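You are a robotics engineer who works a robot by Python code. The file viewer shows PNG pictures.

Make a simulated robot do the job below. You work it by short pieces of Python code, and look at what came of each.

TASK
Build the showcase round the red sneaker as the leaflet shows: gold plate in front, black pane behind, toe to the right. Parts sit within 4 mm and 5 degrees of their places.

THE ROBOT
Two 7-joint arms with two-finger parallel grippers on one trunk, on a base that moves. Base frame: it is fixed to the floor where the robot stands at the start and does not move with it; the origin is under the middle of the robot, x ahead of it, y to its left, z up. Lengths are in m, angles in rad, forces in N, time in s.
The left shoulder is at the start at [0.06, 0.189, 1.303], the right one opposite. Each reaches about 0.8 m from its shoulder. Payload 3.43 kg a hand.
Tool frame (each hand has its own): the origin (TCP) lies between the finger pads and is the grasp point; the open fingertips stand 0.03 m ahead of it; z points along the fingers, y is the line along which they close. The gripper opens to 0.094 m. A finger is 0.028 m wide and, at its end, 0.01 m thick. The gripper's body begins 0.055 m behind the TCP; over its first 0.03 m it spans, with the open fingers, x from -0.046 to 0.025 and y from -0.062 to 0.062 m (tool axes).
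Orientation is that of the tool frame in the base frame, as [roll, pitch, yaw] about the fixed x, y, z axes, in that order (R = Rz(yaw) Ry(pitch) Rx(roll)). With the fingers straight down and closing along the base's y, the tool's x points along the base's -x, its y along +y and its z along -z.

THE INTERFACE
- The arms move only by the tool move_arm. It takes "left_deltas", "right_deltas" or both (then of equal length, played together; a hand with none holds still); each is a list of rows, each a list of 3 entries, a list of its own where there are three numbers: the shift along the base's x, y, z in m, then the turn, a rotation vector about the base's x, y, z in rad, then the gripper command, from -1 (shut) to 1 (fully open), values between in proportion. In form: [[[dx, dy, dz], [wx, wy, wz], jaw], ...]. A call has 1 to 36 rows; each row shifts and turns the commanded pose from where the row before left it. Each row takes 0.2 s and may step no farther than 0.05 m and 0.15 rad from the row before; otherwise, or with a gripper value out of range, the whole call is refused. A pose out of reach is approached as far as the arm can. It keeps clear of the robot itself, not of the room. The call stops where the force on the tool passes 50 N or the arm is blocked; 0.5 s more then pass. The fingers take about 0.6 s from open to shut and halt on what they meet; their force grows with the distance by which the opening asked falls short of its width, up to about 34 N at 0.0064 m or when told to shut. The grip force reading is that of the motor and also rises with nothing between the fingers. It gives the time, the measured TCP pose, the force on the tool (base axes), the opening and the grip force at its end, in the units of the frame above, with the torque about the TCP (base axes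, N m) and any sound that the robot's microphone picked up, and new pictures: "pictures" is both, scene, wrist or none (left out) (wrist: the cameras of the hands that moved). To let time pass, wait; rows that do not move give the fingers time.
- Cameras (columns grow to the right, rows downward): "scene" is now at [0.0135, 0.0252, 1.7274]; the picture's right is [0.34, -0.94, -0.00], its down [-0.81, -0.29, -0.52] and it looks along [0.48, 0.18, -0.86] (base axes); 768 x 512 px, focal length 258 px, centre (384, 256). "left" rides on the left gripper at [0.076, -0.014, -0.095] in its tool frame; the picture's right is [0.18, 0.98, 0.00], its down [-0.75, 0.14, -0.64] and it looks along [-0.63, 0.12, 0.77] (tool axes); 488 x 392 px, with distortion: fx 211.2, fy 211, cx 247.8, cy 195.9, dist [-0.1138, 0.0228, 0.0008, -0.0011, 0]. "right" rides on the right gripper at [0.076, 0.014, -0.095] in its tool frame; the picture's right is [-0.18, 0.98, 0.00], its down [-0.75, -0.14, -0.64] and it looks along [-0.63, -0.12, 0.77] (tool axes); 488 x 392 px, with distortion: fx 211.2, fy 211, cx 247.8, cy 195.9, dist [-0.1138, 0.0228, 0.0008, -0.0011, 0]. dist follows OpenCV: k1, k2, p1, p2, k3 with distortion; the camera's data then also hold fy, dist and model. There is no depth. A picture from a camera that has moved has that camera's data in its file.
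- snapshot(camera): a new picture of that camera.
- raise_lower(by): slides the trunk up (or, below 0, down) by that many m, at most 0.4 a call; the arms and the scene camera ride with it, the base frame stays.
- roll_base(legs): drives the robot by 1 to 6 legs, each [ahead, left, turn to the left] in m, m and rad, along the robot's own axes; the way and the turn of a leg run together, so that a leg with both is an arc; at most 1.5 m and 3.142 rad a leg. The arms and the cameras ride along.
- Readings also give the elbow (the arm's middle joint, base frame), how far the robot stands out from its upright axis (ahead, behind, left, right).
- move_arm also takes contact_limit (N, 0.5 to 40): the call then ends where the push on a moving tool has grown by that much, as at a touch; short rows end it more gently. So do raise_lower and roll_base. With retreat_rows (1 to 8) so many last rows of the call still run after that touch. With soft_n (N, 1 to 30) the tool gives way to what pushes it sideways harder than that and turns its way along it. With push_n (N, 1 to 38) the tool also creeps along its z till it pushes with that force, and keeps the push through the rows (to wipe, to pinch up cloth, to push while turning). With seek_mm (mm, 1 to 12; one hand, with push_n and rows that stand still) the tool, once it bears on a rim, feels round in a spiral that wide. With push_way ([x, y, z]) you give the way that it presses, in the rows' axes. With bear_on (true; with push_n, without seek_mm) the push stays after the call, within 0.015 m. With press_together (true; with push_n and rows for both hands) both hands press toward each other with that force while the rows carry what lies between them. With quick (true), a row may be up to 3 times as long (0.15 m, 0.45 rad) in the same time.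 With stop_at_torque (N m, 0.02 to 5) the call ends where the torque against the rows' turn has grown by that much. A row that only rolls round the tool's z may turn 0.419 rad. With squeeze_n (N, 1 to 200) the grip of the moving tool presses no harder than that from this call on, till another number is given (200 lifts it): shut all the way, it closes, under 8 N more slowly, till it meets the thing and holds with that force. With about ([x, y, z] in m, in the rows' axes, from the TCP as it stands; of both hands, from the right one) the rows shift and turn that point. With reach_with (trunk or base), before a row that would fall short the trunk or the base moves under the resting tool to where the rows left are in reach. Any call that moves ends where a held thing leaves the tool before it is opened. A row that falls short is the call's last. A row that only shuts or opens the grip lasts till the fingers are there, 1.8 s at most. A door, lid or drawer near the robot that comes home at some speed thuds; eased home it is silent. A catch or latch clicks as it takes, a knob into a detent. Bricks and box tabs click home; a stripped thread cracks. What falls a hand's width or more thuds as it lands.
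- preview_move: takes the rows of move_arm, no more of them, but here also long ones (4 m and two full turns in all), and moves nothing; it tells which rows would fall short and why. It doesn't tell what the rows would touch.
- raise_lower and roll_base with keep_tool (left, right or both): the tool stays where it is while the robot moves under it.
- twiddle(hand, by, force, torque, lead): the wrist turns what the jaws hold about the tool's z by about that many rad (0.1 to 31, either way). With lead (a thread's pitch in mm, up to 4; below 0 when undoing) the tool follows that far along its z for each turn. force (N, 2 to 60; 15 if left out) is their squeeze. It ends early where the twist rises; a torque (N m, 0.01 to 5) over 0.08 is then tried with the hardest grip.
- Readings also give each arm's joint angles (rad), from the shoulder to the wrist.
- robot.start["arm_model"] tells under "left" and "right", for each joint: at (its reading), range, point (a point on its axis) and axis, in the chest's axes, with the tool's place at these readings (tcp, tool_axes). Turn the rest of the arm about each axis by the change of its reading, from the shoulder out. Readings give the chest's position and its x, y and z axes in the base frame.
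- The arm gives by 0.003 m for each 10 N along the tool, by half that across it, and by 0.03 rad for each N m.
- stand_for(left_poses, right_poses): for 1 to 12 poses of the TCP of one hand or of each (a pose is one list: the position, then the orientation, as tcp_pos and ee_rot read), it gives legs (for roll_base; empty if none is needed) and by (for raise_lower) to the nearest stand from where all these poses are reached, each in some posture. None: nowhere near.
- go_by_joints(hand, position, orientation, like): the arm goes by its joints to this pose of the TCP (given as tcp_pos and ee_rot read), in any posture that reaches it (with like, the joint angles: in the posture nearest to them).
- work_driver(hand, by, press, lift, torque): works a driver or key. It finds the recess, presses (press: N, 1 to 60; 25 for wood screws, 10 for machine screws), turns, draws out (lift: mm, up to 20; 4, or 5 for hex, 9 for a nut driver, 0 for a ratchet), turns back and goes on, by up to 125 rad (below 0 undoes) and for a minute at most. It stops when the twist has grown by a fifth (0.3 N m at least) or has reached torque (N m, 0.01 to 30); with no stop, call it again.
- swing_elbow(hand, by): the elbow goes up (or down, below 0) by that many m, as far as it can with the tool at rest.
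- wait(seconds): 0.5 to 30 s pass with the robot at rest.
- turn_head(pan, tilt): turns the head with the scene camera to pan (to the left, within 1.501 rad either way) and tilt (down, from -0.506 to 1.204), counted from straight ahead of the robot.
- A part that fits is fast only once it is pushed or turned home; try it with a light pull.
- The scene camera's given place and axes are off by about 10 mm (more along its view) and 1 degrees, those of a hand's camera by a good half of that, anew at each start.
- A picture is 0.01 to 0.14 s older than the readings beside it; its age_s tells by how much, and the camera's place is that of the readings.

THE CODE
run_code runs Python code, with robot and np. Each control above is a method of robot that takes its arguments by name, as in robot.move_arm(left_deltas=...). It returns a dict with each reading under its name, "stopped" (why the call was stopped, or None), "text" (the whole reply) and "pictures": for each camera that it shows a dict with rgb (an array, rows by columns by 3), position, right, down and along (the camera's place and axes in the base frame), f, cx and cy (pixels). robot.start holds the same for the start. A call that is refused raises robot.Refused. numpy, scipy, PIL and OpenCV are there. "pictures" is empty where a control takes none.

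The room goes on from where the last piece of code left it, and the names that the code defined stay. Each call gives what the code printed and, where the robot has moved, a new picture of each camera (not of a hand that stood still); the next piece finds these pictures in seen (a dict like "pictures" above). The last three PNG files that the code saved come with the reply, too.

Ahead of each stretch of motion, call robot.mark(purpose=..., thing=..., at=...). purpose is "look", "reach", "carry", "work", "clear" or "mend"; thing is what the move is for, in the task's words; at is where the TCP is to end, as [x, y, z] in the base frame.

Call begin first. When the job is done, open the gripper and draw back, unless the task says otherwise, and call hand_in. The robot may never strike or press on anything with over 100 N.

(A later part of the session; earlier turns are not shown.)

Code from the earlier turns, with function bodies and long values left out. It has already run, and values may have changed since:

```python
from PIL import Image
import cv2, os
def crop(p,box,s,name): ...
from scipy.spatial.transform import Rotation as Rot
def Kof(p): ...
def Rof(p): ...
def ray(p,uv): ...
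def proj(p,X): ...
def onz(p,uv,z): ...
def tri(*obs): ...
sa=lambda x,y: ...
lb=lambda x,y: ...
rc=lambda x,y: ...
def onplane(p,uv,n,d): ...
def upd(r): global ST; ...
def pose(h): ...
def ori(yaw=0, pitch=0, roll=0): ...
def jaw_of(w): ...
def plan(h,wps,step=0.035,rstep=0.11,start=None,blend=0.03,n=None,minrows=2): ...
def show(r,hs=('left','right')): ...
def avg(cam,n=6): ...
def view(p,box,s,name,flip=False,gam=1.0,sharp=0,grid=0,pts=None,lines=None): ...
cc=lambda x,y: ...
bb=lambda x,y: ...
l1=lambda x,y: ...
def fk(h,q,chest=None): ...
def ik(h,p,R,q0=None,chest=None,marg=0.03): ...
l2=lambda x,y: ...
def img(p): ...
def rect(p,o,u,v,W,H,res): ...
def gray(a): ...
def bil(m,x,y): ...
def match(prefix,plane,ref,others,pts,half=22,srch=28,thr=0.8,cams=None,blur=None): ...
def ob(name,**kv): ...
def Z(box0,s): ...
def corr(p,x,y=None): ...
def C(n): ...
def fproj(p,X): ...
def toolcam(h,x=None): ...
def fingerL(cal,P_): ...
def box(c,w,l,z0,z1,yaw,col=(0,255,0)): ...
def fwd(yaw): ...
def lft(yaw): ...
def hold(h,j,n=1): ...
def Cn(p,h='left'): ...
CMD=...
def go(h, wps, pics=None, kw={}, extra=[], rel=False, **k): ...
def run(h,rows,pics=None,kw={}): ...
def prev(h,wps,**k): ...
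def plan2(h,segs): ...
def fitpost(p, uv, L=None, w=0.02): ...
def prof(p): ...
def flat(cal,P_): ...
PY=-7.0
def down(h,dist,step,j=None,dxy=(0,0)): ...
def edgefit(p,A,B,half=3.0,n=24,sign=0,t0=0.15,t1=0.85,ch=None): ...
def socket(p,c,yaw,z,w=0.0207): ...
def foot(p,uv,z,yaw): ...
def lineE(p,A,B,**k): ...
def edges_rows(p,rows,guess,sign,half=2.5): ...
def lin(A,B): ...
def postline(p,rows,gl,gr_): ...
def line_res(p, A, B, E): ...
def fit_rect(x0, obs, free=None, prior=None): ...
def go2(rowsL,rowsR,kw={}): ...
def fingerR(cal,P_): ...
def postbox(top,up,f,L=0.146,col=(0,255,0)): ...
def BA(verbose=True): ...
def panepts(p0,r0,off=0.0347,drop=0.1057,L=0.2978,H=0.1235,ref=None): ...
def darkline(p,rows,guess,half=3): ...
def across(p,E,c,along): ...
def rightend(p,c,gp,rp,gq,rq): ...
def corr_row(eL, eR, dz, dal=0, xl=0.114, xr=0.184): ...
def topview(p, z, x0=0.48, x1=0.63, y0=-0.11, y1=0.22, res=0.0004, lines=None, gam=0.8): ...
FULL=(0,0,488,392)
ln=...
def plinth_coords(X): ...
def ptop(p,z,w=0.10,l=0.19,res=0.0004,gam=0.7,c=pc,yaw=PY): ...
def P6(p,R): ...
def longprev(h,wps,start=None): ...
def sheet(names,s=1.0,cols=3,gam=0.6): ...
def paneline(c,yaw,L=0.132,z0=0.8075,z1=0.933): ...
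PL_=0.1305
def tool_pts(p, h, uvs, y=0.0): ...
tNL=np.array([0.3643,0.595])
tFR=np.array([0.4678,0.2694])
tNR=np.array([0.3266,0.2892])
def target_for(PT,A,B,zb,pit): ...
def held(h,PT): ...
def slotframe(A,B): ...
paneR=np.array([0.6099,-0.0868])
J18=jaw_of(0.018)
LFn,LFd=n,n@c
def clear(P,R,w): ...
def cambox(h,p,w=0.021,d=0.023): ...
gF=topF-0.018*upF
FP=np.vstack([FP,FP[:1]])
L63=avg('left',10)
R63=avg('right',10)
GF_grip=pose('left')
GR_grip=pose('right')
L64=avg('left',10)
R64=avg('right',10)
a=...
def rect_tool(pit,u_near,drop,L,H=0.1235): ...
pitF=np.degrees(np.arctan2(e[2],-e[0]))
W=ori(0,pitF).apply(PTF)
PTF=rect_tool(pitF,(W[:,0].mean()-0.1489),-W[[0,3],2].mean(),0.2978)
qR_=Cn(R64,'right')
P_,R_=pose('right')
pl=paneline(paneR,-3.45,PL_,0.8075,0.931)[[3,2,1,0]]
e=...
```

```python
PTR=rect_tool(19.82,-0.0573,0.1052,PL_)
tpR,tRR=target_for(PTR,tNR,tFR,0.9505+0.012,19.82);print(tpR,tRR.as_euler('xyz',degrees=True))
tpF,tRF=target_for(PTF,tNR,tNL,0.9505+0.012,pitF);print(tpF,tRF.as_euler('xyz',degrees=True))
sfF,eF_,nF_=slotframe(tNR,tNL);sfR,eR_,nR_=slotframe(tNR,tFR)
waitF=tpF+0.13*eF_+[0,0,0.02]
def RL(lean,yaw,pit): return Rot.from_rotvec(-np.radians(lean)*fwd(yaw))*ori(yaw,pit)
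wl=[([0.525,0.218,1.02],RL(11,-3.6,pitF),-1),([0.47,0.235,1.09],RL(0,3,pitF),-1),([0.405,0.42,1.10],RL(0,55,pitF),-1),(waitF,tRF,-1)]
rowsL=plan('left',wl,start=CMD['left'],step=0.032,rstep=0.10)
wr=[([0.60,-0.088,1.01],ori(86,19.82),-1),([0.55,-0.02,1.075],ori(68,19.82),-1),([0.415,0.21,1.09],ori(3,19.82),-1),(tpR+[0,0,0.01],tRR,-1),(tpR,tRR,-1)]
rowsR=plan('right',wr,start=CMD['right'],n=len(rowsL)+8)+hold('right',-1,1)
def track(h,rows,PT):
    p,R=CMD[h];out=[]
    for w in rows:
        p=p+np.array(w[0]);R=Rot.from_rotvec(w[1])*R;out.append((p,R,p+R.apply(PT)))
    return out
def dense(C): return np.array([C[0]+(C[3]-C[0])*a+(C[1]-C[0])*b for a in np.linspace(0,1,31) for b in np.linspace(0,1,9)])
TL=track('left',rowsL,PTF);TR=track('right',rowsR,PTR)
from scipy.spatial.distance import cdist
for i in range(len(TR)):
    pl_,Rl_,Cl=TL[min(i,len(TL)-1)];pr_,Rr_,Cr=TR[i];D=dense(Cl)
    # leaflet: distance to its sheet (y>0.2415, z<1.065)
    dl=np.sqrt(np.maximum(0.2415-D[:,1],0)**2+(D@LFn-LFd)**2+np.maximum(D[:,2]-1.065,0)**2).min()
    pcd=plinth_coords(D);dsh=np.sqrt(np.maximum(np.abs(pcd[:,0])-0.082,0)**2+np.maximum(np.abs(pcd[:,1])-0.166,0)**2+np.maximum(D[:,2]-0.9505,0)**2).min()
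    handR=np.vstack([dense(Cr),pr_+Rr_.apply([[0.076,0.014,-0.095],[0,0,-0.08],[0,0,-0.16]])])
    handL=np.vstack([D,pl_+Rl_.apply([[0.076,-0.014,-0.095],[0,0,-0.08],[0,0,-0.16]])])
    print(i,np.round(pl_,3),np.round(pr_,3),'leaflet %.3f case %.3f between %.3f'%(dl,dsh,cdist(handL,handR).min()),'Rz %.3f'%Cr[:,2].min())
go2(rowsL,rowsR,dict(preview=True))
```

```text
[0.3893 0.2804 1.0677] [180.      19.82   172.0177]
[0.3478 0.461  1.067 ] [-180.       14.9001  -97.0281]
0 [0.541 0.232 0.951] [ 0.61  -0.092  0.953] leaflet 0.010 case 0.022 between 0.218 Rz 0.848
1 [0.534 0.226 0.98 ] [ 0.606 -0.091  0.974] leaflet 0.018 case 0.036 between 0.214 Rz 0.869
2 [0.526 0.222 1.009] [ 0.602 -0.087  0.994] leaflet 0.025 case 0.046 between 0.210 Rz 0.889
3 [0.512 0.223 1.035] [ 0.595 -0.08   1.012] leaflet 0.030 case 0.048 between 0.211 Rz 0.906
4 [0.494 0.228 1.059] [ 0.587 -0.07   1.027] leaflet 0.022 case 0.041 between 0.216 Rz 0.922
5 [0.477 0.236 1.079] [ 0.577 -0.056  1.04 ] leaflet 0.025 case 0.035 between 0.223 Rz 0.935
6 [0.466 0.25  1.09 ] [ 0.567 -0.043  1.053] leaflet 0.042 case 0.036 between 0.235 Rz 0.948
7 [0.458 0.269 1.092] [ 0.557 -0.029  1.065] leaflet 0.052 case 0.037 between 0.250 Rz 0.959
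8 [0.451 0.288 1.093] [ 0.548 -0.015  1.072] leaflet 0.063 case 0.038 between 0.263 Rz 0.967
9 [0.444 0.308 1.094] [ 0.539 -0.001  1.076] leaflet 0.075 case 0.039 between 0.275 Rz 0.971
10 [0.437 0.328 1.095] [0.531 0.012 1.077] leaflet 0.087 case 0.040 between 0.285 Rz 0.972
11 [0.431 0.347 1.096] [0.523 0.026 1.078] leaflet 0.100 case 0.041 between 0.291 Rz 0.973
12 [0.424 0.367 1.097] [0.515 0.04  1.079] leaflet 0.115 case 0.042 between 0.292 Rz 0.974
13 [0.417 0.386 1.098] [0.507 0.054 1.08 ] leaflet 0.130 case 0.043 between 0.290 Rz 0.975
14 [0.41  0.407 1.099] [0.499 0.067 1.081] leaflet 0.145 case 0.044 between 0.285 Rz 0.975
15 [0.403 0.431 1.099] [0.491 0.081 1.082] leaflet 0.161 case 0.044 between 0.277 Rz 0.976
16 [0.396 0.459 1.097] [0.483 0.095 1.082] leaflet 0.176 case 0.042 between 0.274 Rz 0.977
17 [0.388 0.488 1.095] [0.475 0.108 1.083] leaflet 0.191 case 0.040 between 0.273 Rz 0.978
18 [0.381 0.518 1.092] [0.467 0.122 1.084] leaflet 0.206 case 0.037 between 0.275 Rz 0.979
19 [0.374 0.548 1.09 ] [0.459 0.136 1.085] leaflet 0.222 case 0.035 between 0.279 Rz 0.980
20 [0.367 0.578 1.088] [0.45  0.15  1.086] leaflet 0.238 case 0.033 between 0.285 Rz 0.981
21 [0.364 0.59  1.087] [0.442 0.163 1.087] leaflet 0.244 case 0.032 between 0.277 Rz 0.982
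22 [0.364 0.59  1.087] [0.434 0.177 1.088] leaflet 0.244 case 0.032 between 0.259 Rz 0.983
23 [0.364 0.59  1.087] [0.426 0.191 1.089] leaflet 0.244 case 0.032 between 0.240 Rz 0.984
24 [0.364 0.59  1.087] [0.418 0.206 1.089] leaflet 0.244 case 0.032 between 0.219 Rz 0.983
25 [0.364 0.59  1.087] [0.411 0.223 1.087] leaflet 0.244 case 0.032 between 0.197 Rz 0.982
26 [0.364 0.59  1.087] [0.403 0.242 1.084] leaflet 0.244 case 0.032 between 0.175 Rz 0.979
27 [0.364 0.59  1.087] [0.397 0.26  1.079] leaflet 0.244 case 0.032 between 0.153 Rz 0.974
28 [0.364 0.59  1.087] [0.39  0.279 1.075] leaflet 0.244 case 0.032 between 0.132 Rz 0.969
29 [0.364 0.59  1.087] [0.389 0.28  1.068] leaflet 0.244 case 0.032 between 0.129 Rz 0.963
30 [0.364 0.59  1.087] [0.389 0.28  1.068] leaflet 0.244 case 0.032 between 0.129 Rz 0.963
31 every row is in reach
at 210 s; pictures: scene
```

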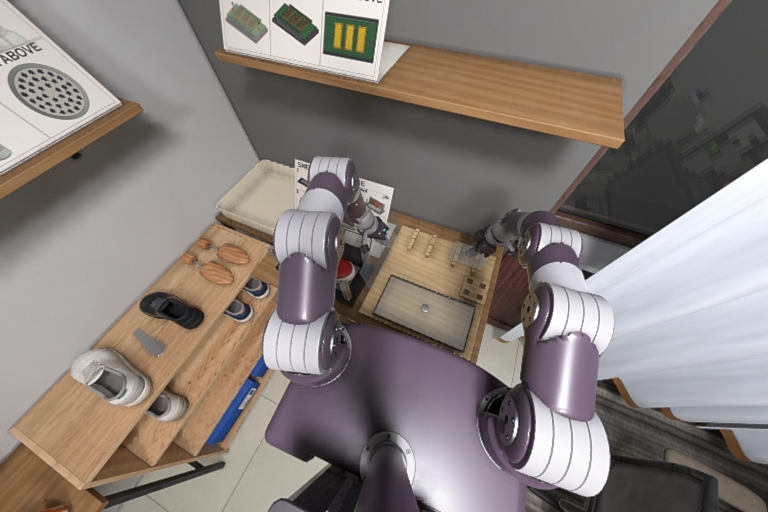

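```python
r=go2(rowsL,rowsR)
L65=avg('left',10);R65=avg('right',12)
view(Cn(R65,'right'),FULL,2.4,'a.png',gam=0.7,lines=ln+[(held('right',PTR),(255,0,255))])
view(R65,(185,0,285,170),7,'b.png',gam=0.7,sharp=0.8,grid=10)
view(Cn(L65),FULL,2.4,'c.png',gam=0.7,lines=ln[:0]+box(tNL,0.02,0.02,0.8248,0.9505,PY))
```

```text
t 217.6 stopped None
left pos [0.3646 0.5894 1.0881] rot [-179.91   14.55  -96.94] F [0.5, 0.1, -1.0] T [0.04, 0.01, -0.03] w 0.0068 g 33.9 
   q [0.901, 0.833, 0.03, 1.679, -0.337, 0.4, 0.843] elb [0.2457, 0.3931, 1.4932]
right pos [0.386  0.2791 1.0686] rot [179.85  20.05 172.06] F [-0.8, -0.1, -0.4] T [-0.02, 0.03, -0.01] w 0.0065 g 34.3 
   q [-1.112, 0.983, 0.328, 0.935, -0.454, 0.829, 1.55] elb [0.2124, 0.0755, 1.4072]
at 218 s; pictures: scene, right, left, a.png, b.png, c.png
```

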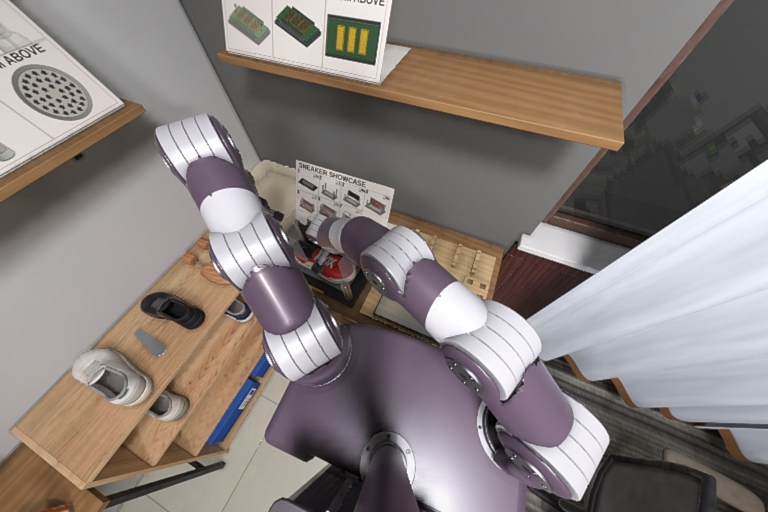

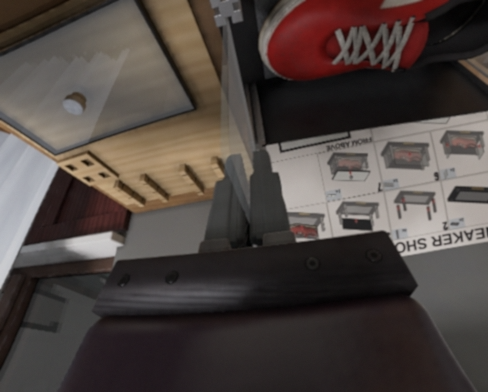

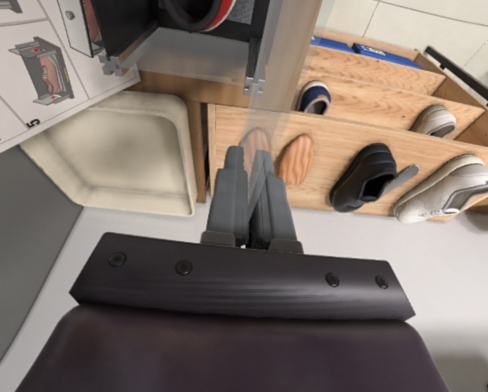

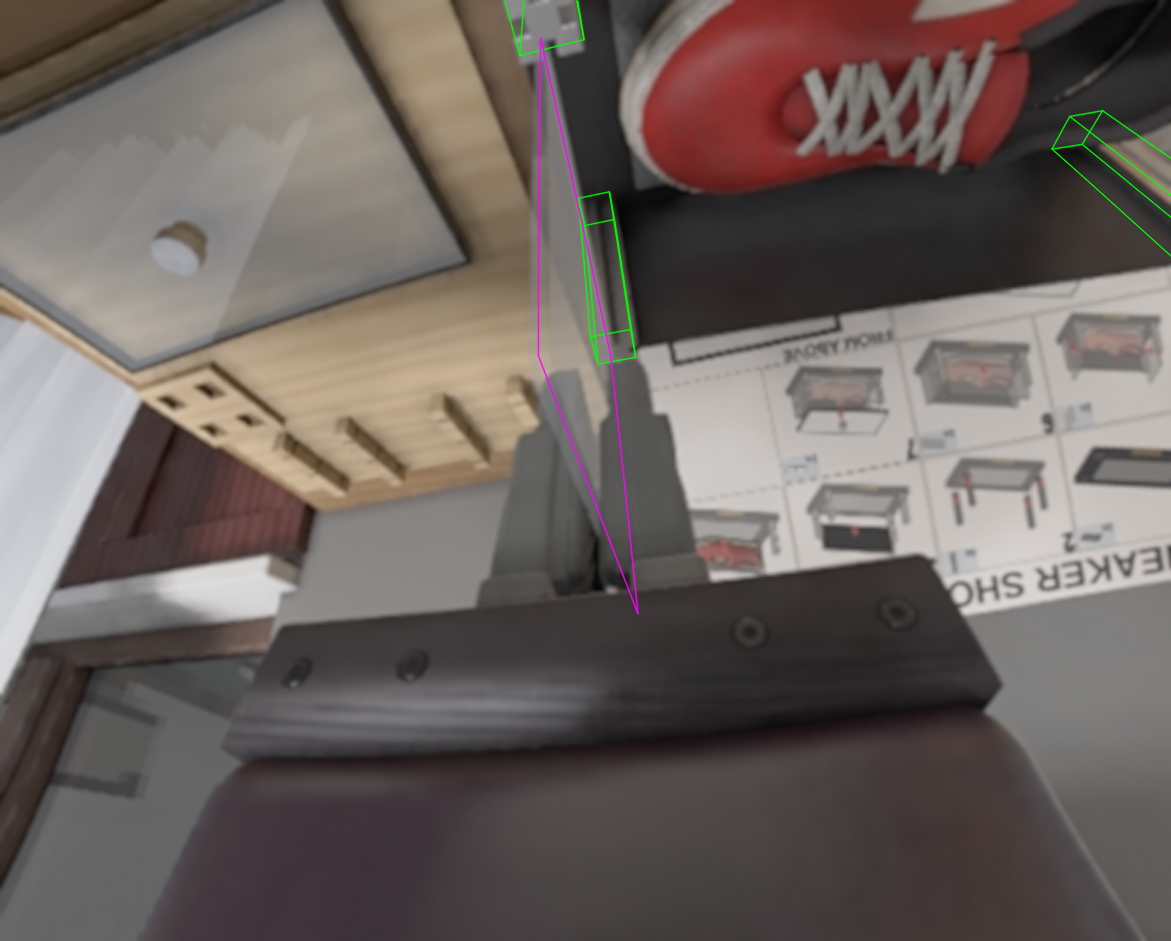

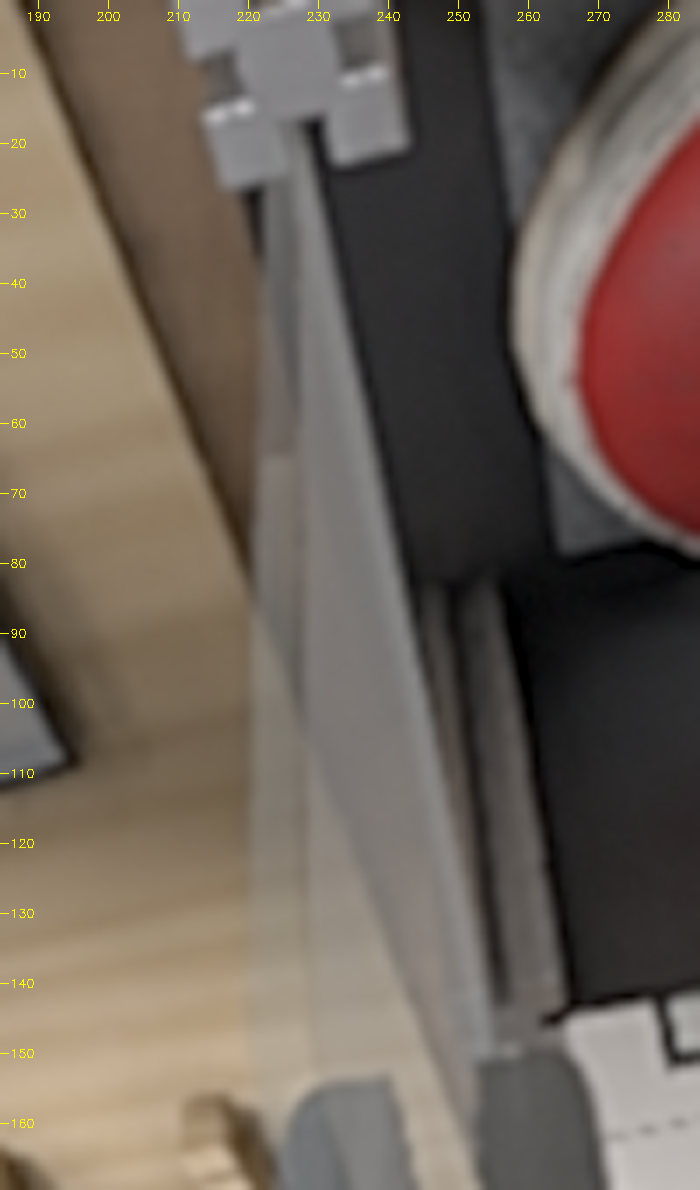

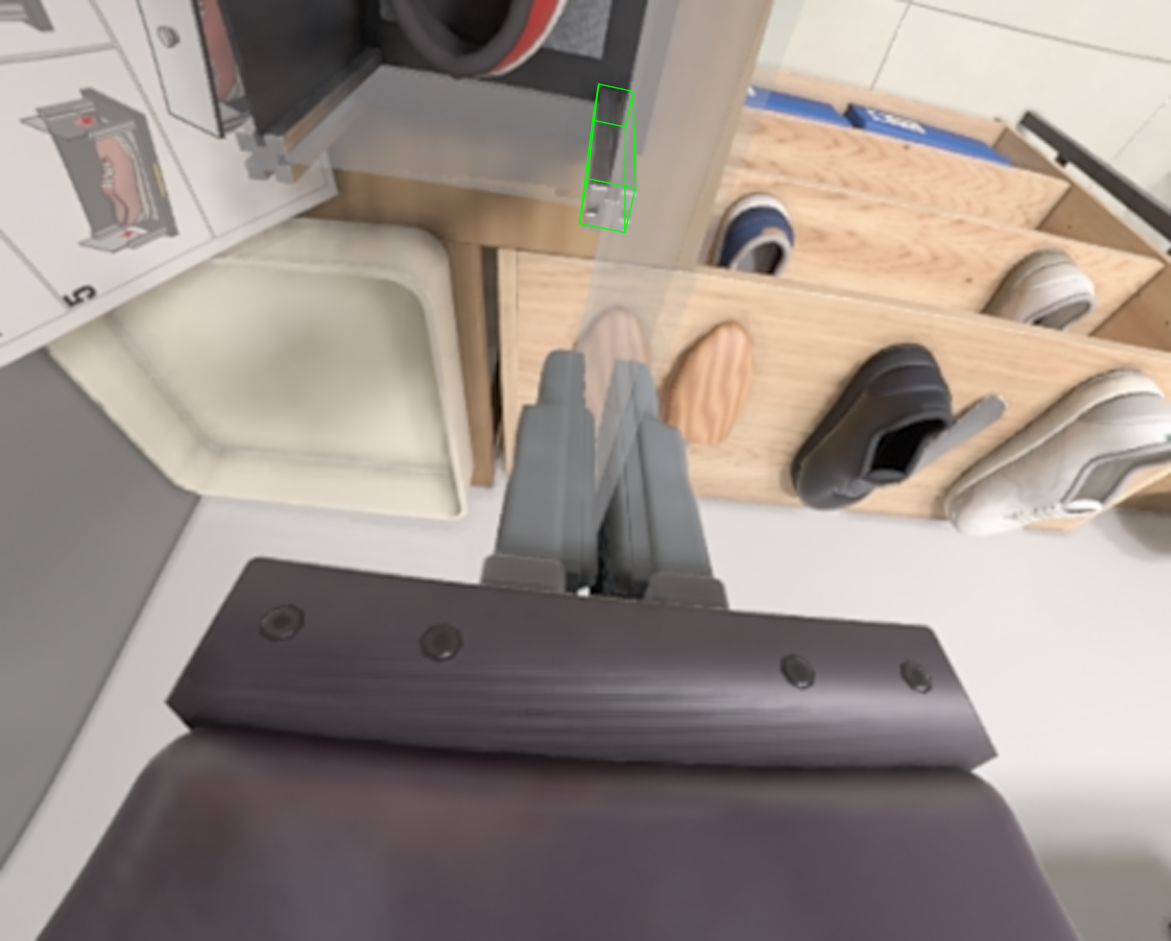

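```python
view(R65,(206,0,250,32),24,'a.png',gam=0.75,sharp=0.8,grid=2)
view(R65,(238,112,274,157),24,'b.png',gam=0.7,sharp=0.8,grid=2)
view(R64,(210,5,240,35),24,'c.png',gam=0.9,sharp=0.8,grid=2)
```

```text
at 218 s; pictures: a.png, b.png, c.png
```

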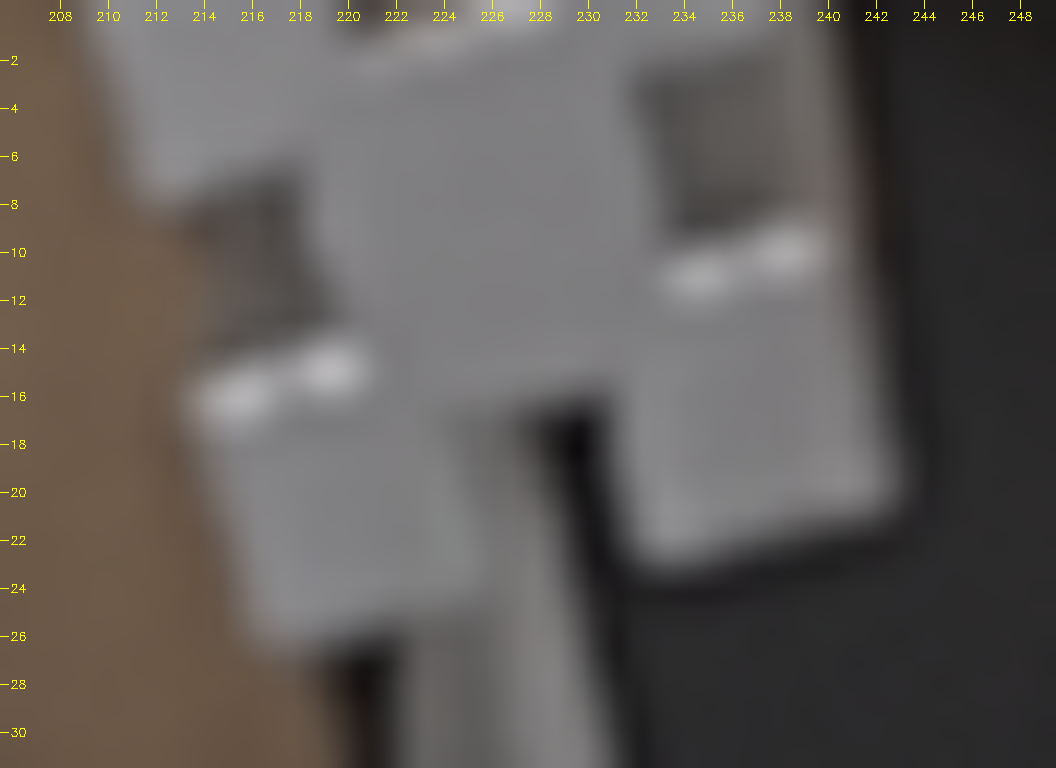

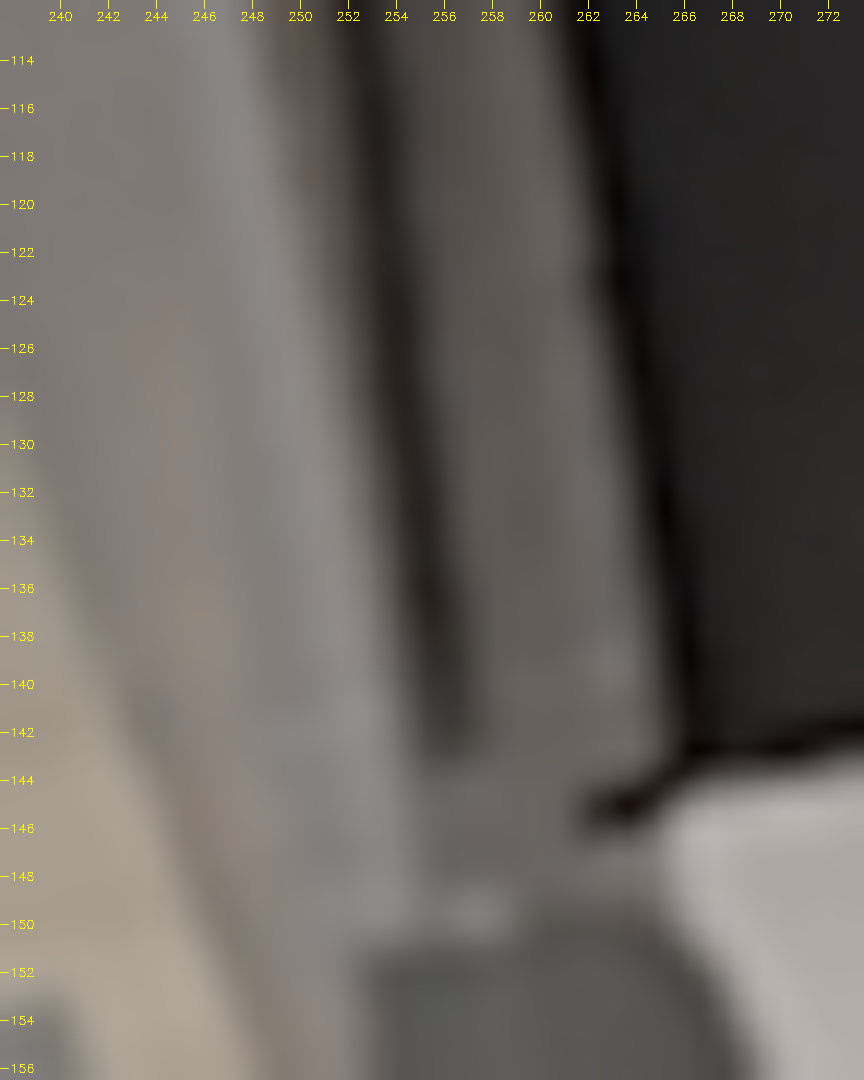

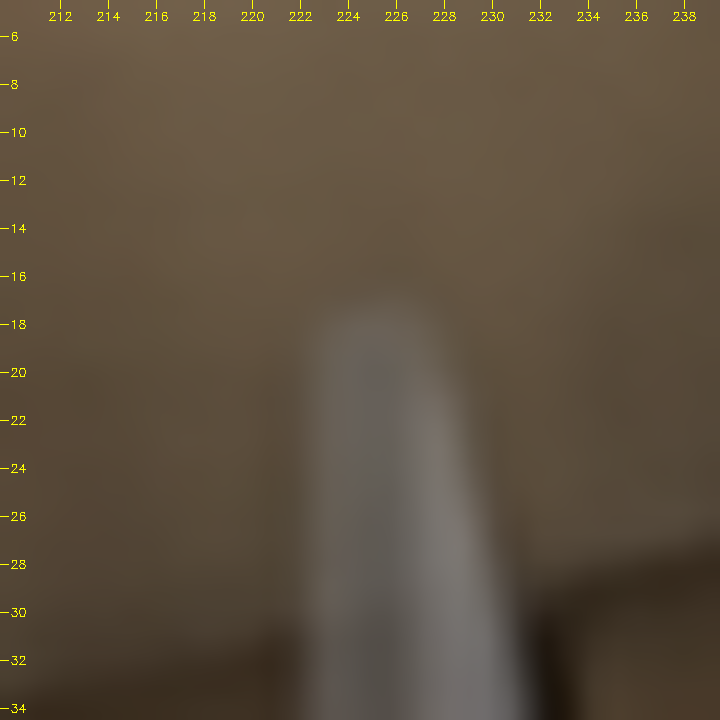

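```python
q=Cn(R65,'right');H=held('right',PTR);print(np.round(H[:4],4))
for zt in (0.9505,):
    print('near post edge',sfR([onz(q,uv,zt) for uv in [(216.0,27.0),(243.2,20.9)]]))
    print('near groove bottom',sfR([onz(q,uv,zt) for uv in [(224.2,16.9),(230.6,15.6)]]),'mouth',sfR([onz(q,uv,zt) for uv in [(225.8,24.8),(231.9,23.5)]]))
    print('far post right edge',sfR([onz(q,uv,zt) for uv in [(264.8,138.6)]]),'groove',sfR([onz(q,uv,zt) for uv in [(257.3,139.5),(257.6,143.2)]]))
print('pane near corner',sfR([onz(q,uv,H[0][2]) for uv in [(222.6,17.7),(227.3,16.8)]]))
E=edges_rows(q,range(28,146,8),lambda r_:227.4+(r_-17)*(254.7-227.4)/(144-17),-1)
X=sfR([onz(q,uv,H[0][2]+(H[3][2]-H[0][2])*0.5) for uv in E]);print(np.round(X,2).T)
c=np.polyfit(X[:9,0],X[:9,1],1);print('edge line centre at ends',np.polyval(c,[-68,62])-1.5);c=np.polyfit(X[:,0],X[:,1],1);print('edge line centre at ends',np.polyval(c,[-68,62])-1.5)
print('model',sfR(H[:4]))
Ep=edges_rows(q,range(88,138,6),lambda r_:256.0+(r_-84)*(264.8-256.0)/(138-84),-1)
Eg=edges_rows(q,range(88,138,6),lambda r_:250.0+(r_-84)*(257.2-250.0)/(138-84),+1,half=1.5)
for EE in (Ep,Eg):
    Y=np.array([onplane(q,uv,eR_,eR_[:2]@tFR-0.010) for uv in EE]);print(np.round(np.c_[sfR(Y)[:,1],Y[:,2]*1000].T,1))
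```

```text
[[0.3297 0.2872 0.9632]
 [0.3292 0.2869 1.0867]
 [0.4584 0.269  1.0872]
 [0.459  0.2692 0.9637]]
near post edge [[-58.3309 -10.7302]
 [-58.3011   9.814 ]]
near groove bottom [[-63.5506  -3.1284]
 [-63.4417   1.5697]] mouth [[-58.2756  -3.2745]
 [-58.2224   1.3245]]
far post right edge [[64.6383 12.418 ]] groove [[64.0677  3.5262]
 [70.2122  3.0685]]
pane near corner [[-66.8917  -3.3457]
 [-66.78    -0.132 ]]
[[-59.74 -54.4  -48.82 -42.91 -36.71 -30.18 -23.29 -15.98  -8.25   0.03   8.84  18.3   28.64  39.56  51.32]
 [  0.19   0.19   0.08   0.19   0.22   0.22   0.22   0.24   0.1    0.19   0.17   0.26   1.05   0.92   0.43]]
edge line centre at ends [-1.3224 -1.2968]
edge line centre at ends [-1.4835 -0.8044]
model [[-67.9347  -1.5884]
 [-68.4377  -1.89  ]
 [ 62.0611  -1.6806]
 [ 62.5641  -1.379 ]]
[[ 12.   12.3  12.4  12.4  12.1  12.4  12.1  12.2  12.2]
 [848.9 864.3 878.7 892.1 904.8 916.9 928.3 939.2 949.5]]
[[  4.2   4.2   4.2   3.8   3.8   3.8   3.8   3.6   3.7]
 [846.3 861.7 876.1 889.6 902.5 914.6 926.2 937.1 947.5]]
at 218 s; pictures: none, as the robot has not moved
```

```python
d=0.0046*eR_+0.0017*nR_
r=run('right',[[(d*0.6+[0,0,-0.004]).tolist(),[0,0,0.009],-1.],[(d*0.4+[0,0,-0.0042]).tolist(),[0,0,0.006],-1.]]+hold('right',-1,1))
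R66=avg('right',12)
view(R66,(206,0,250,32),24,'a.png',gam=0.75,sharp=0.8,grid=2)
view(R66,(238,112,274,157),24,'b.png',gam=0.7,sharp=0.8,grid=2)
print(np.round(held('right',PTR)[:4],4),sfR(held('right',PTR)[:4]))
```

```text
t 218.3 stopped None
right pos [0.3915 0.2802 1.0596] rot [179.91  19.77 172.86] F [-0.2, 0.1, -0.9] T [-0.02, -0.02, 0.0] w 0.0065 g 33.4 
   q [-1.103, 1.019, 0.316, 0.908, -0.449, 0.829, 1.522] elb [0.2173, 0.0764, 1.3923]
[[0.3346 0.2875 0.9545]
 [0.3347 0.2873 1.078 ]
 [0.4642 0.2711 1.0778]
 [0.4641 0.2713 0.9543]] [[-63.1626  -0.6188]
 [-63.0457  -0.8021]
 [ 67.439    1.19  ]
 [ 67.3221   1.3733]]
at 218 s; pictures: scene, right, a.png, b.png
```

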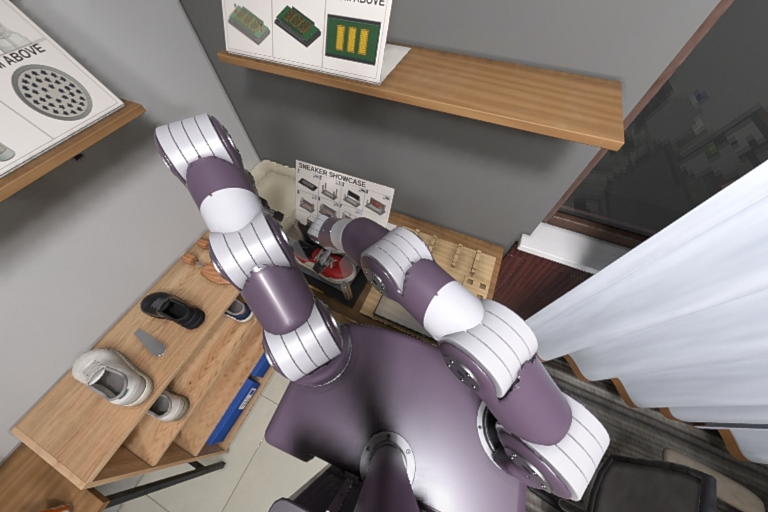

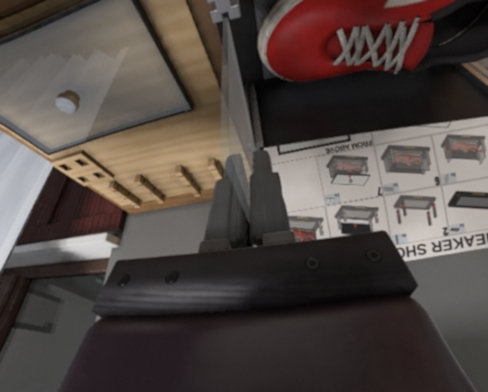

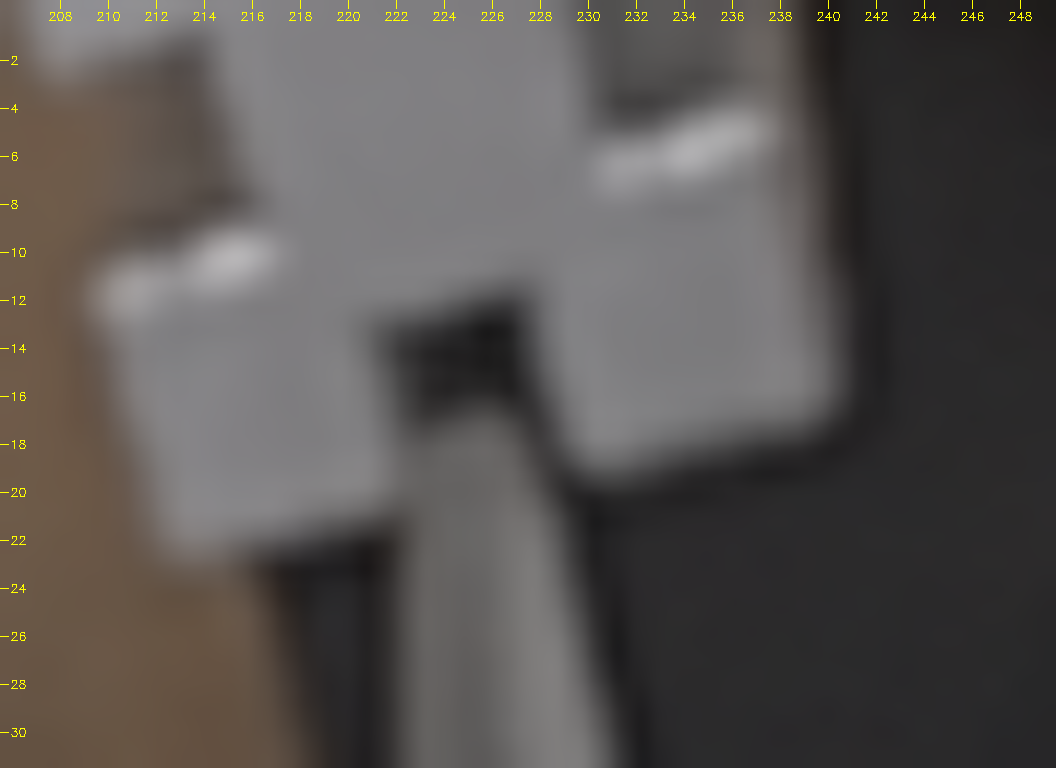

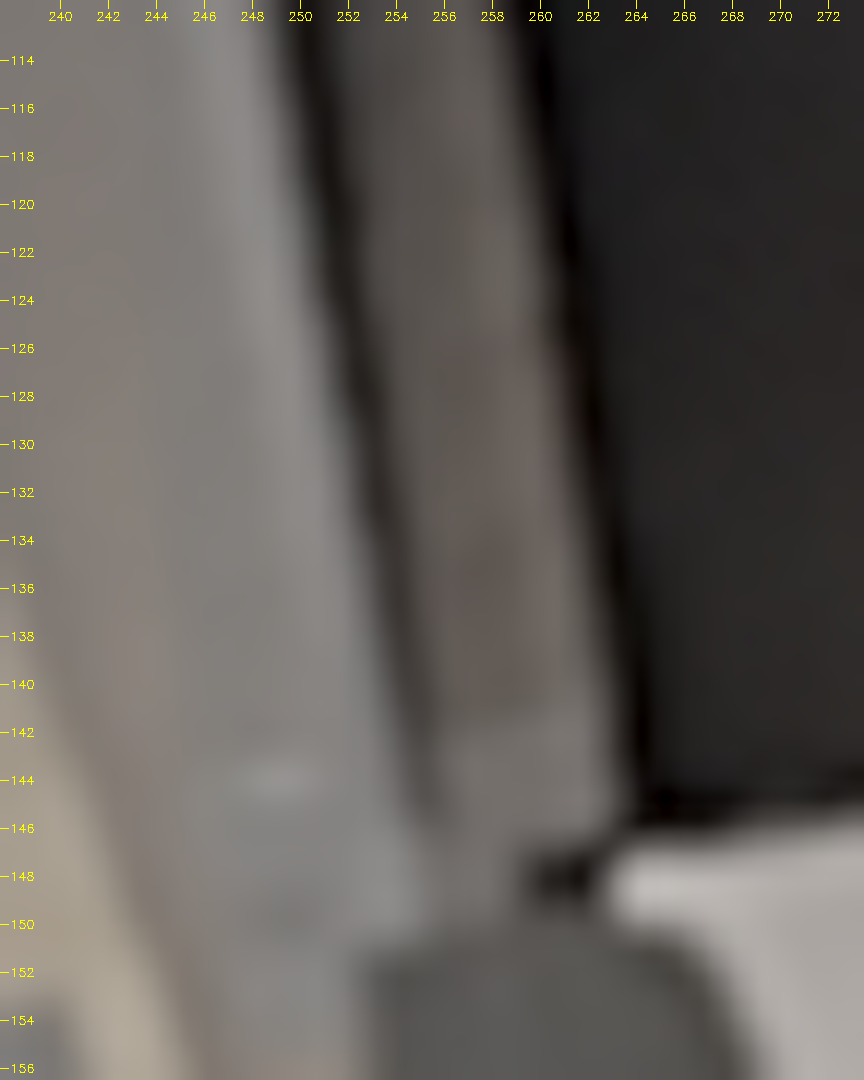

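```python
d=-0.0006*eR_+0.0002*nR_
rows=down('right',0.014,0.002,dxy=d[:2]);rows[0][1]=[0,0,0.003]
r=run('right',rows,kw=dict(contact_limit=3))
R67=avg('right',8)
view(R67,(185,0,285,170),6,'a.png',gam=0.7,sharp=0.8,grid=10)
print(np.round(held('right',PTR)[:4],4),sfR(held('right',PTR)[:4]))
```

```text
t 220.1 stopped None
right pos [0.3919 0.282  1.0476] rot [-179.97   19.82  172.86] F [-0.1, 0.0, -0.5] T [0.0, -0.01, 0.02] w 0.0065 g 34.0 
   q [-1.105, 1.049, 0.319, 0.89, -0.456, 0.813, 1.534] elb [0.2188, 0.0779, 1.3853]
[[0.335  0.2891 0.9424]
 [0.335  0.2891 1.0659]
 [0.4645 0.2729 1.0659]
 [0.4645 0.2728 0.9424]] [[-62.9087   1.0471]
 [-62.9191   1.1158]
 [ 67.5672   3.0112]
 [ 67.5775   2.9425]]
at 220 s; pictures: scene, right, a.png
```

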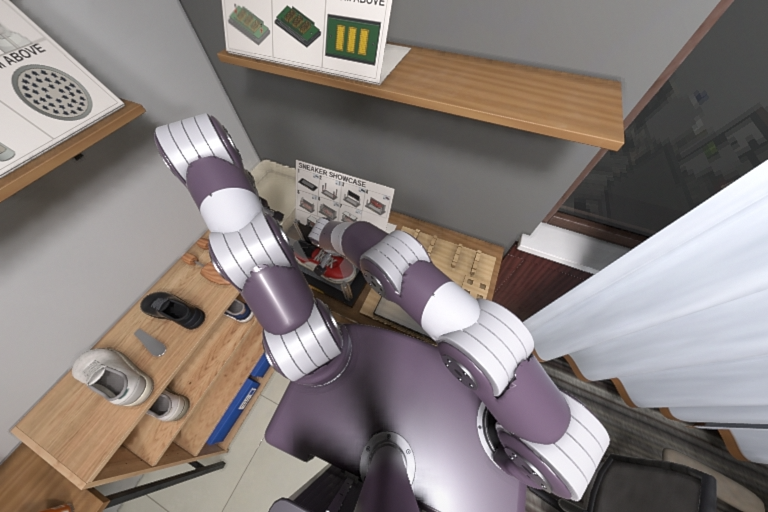

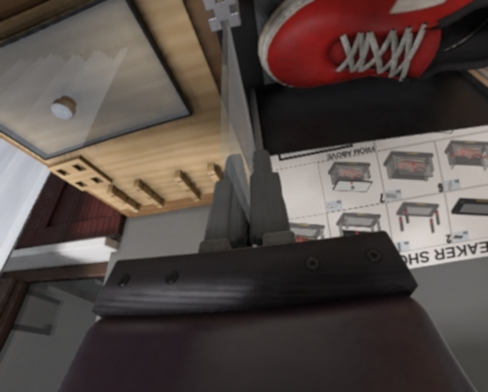

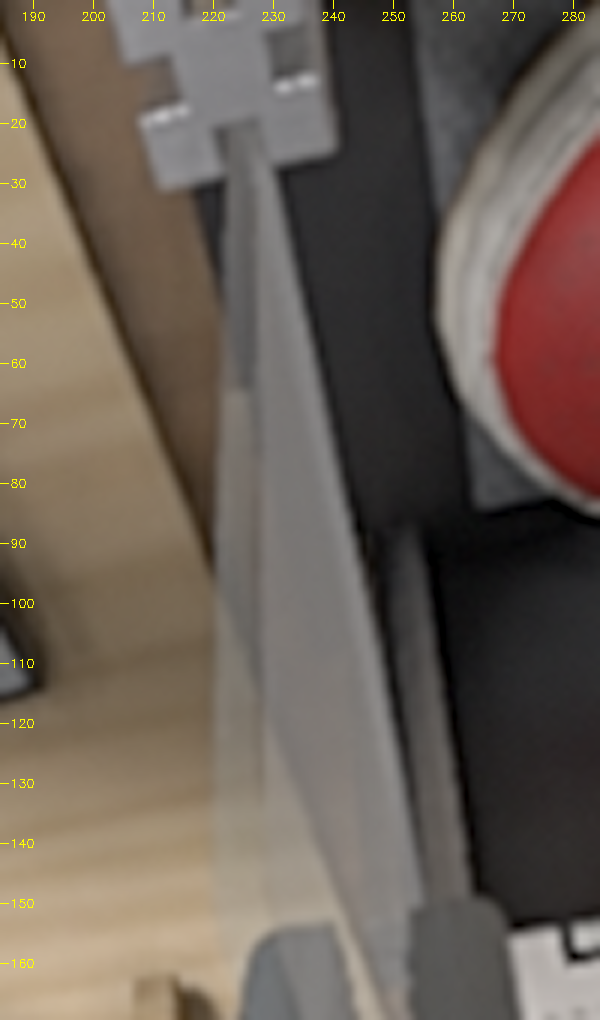

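```python
rows=down('right',0.1215,0.0055)
for w in rows[:5]: w[0][1]-=0.0001
print(robot.preview_move(right_deltas=rows)['text'])
r=run('right',rows,kw=dict(contact_limit=5))
R68=avg('right',8)
view(R68,FULL,2.2,'a.png',gam=0.7,sharp=0.5)
print(np.round(held('right',PTR)[:4],4),sfR(held('right',PTR)[:4]))
```

```text
every row is in reach
t 225.6 stopped stopped in row 23 (right hand): the force on the tool changed by as much as was asked; the commanded pose now lies on the row's line, as far along as the tool got
right pos [0.3908 0.281  0.9308] rot [179.91  19.88 172.69] F [-0.1, 0.0, 1.1] T [0.0, -0.07, -0.01] w 0.0065 g 34.1 
   q [-1.107, 1.401, 0.267, 0.66, -0.492, 0.75, 1.583] elb [0.2205, 0.09, 1.2858]
[[0.3341 0.2884 0.8255]
 [0.3339 0.2882 0.949 ]
 [0.4634 0.2717 0.9492]
 [0.4635 0.2719 0.8257]] [[-63.7585   0.2509]
 [-63.8891   0.0643]
 [ 66.601    1.6649]
 [ 66.7317   1.8515]]
at 226 s; pictures: scene, right, a.png
```

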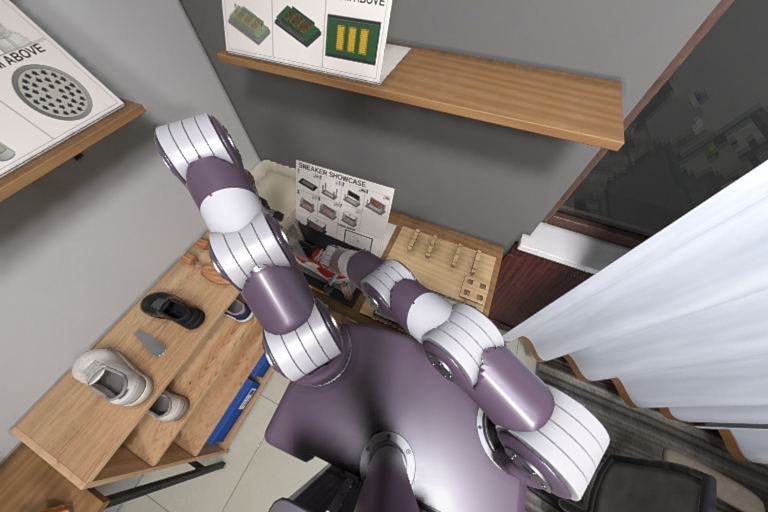

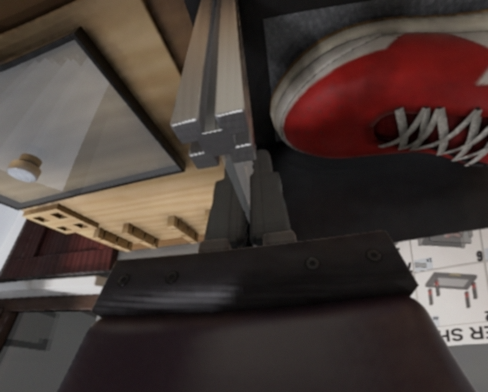

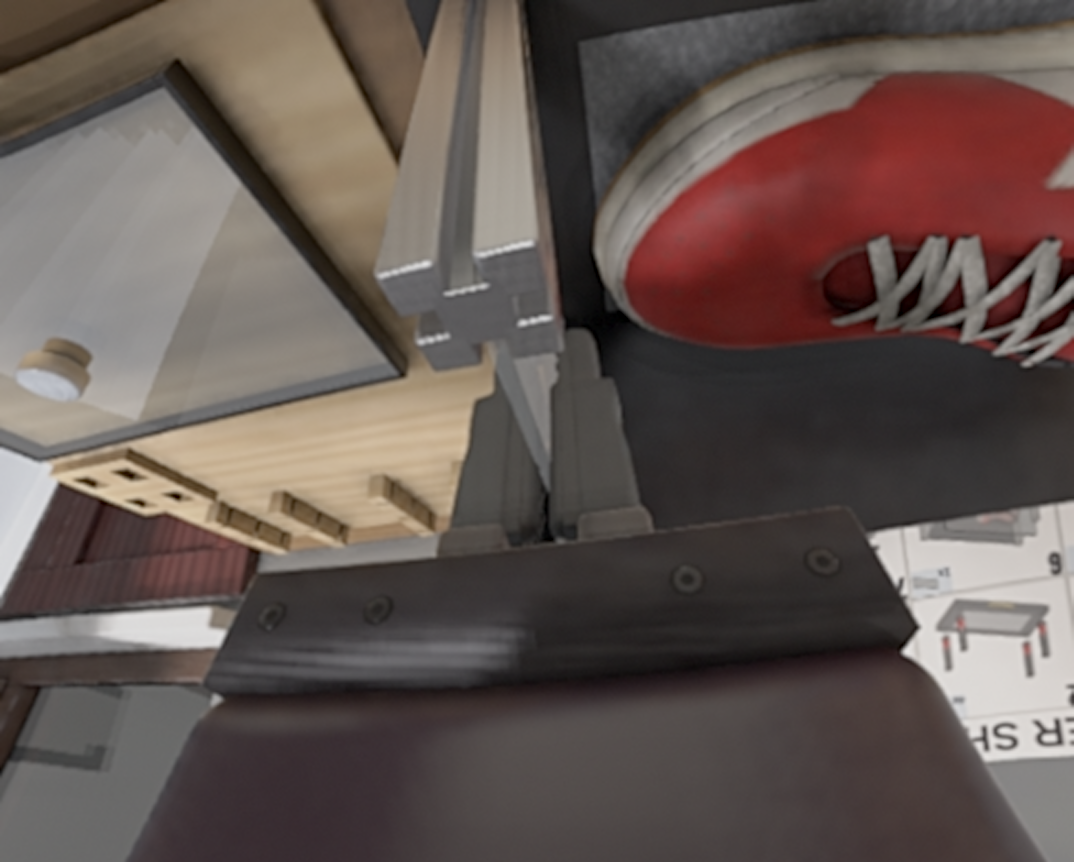

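```python
RVF=ori(-7,-8)
camW=np.r_[tNR,1.09]-0.070*eF_
pVF=camW-RVF.apply([0.076,0.014,-0.095]);print(pVF)
p0,r0=CMD['right']
rowsR=hold('right',J18,1)+[[[0,0,dz],[0,0,0],J18] for dz in (0.006,0.014,0.022,0.018)]
rowsR+=plan('right',[(p0+[-0.003,-0.02,0.072],ori(-7,15),J18),(pVF,RVF,J18)],start=(p0+[0,0,0.06],r0),step=0.03,rstep=0.09)
for w in rowsR: w[2]=J18
rowsL=hold('left',-1,7)+plan('left',[(tpF+0.02*eF_+[0,0,0.008],tRF,-1),(tpF,tRF,-1)],start=CMD['left'],step=0.025)+hold('left',-1,1)
go2(rowsL,rowsR,dict(preview=True))
robot.mark(purpose='clear',thing='right clear side pane',at=pVF.round(4).tolist())
r=run('right',rowsR[:5]);R69=avg('right',6)
robot.mark(purpose='carry',thing='clear front pane',at=[0.348,0.461,0.93])
r=go2(rowsL[5:],rowsR[5:])
L70=avg('left',12);R70=avg('right',12)
view(Cn(R70,'right'),FULL,2.4,'a.png',gam=0.7,lines=box(tNR,0.02,0.02,0.8248,0.9505,PY)+[(held('left',PTF)[[1,0]],(255,0,255))])
view(Cn(L70),FULL,2.4,'b.png',gam=0.7,lines=box(tNL,0.02,0.02,0.8248,0.9505,PY))
view(R69,FULL,2,'c.png',gam=0.7)
```

```text
[0.3779 0.1983 0.9853]
15 every row is in reach
t 227.1 stopped None
right pos [0.3915 0.278  0.991 ] rot [179.91  19.94 172.92] F [0.0, -0.2, -0.6] T [-0.02, 0.06, 0.0] w 0.0174 g 0.0 
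   q [-1.105, 1.183, 0.33, 0.806, -0.485, 0.757, 1.574] elb [0.2221, 0.085, 1.3432]
t 229.3 stopped None
left pos [0.3496 0.4603 1.0687] rot [-179.91   14.44  -96.94] F [-0.8, 0.6, -1.7] T [0.01, -0.02, 0.0] w 0.0068 g 33.8 
   q [0.7, 0.476, 0.463, 1.888, -0.948, 0.209, 1.667] elb [0.25, 0.3324, 1.5171]
right pos [0.3788 0.1969 0.987 ] rot [179.79  -8.02 173.61] F [-0.1, 0.3, -0.4] T [0.04, -0.01, 0.0] w 0.0174 g 0.0 
   q [-0.866, 1.042, 0.389, 1.021, 0.166, 0.77, 0.853] elb [0.2784, 0.0378, 1.3771]
at 229 s; pictures: scene, right, left, a.png, b.png, c.png
```

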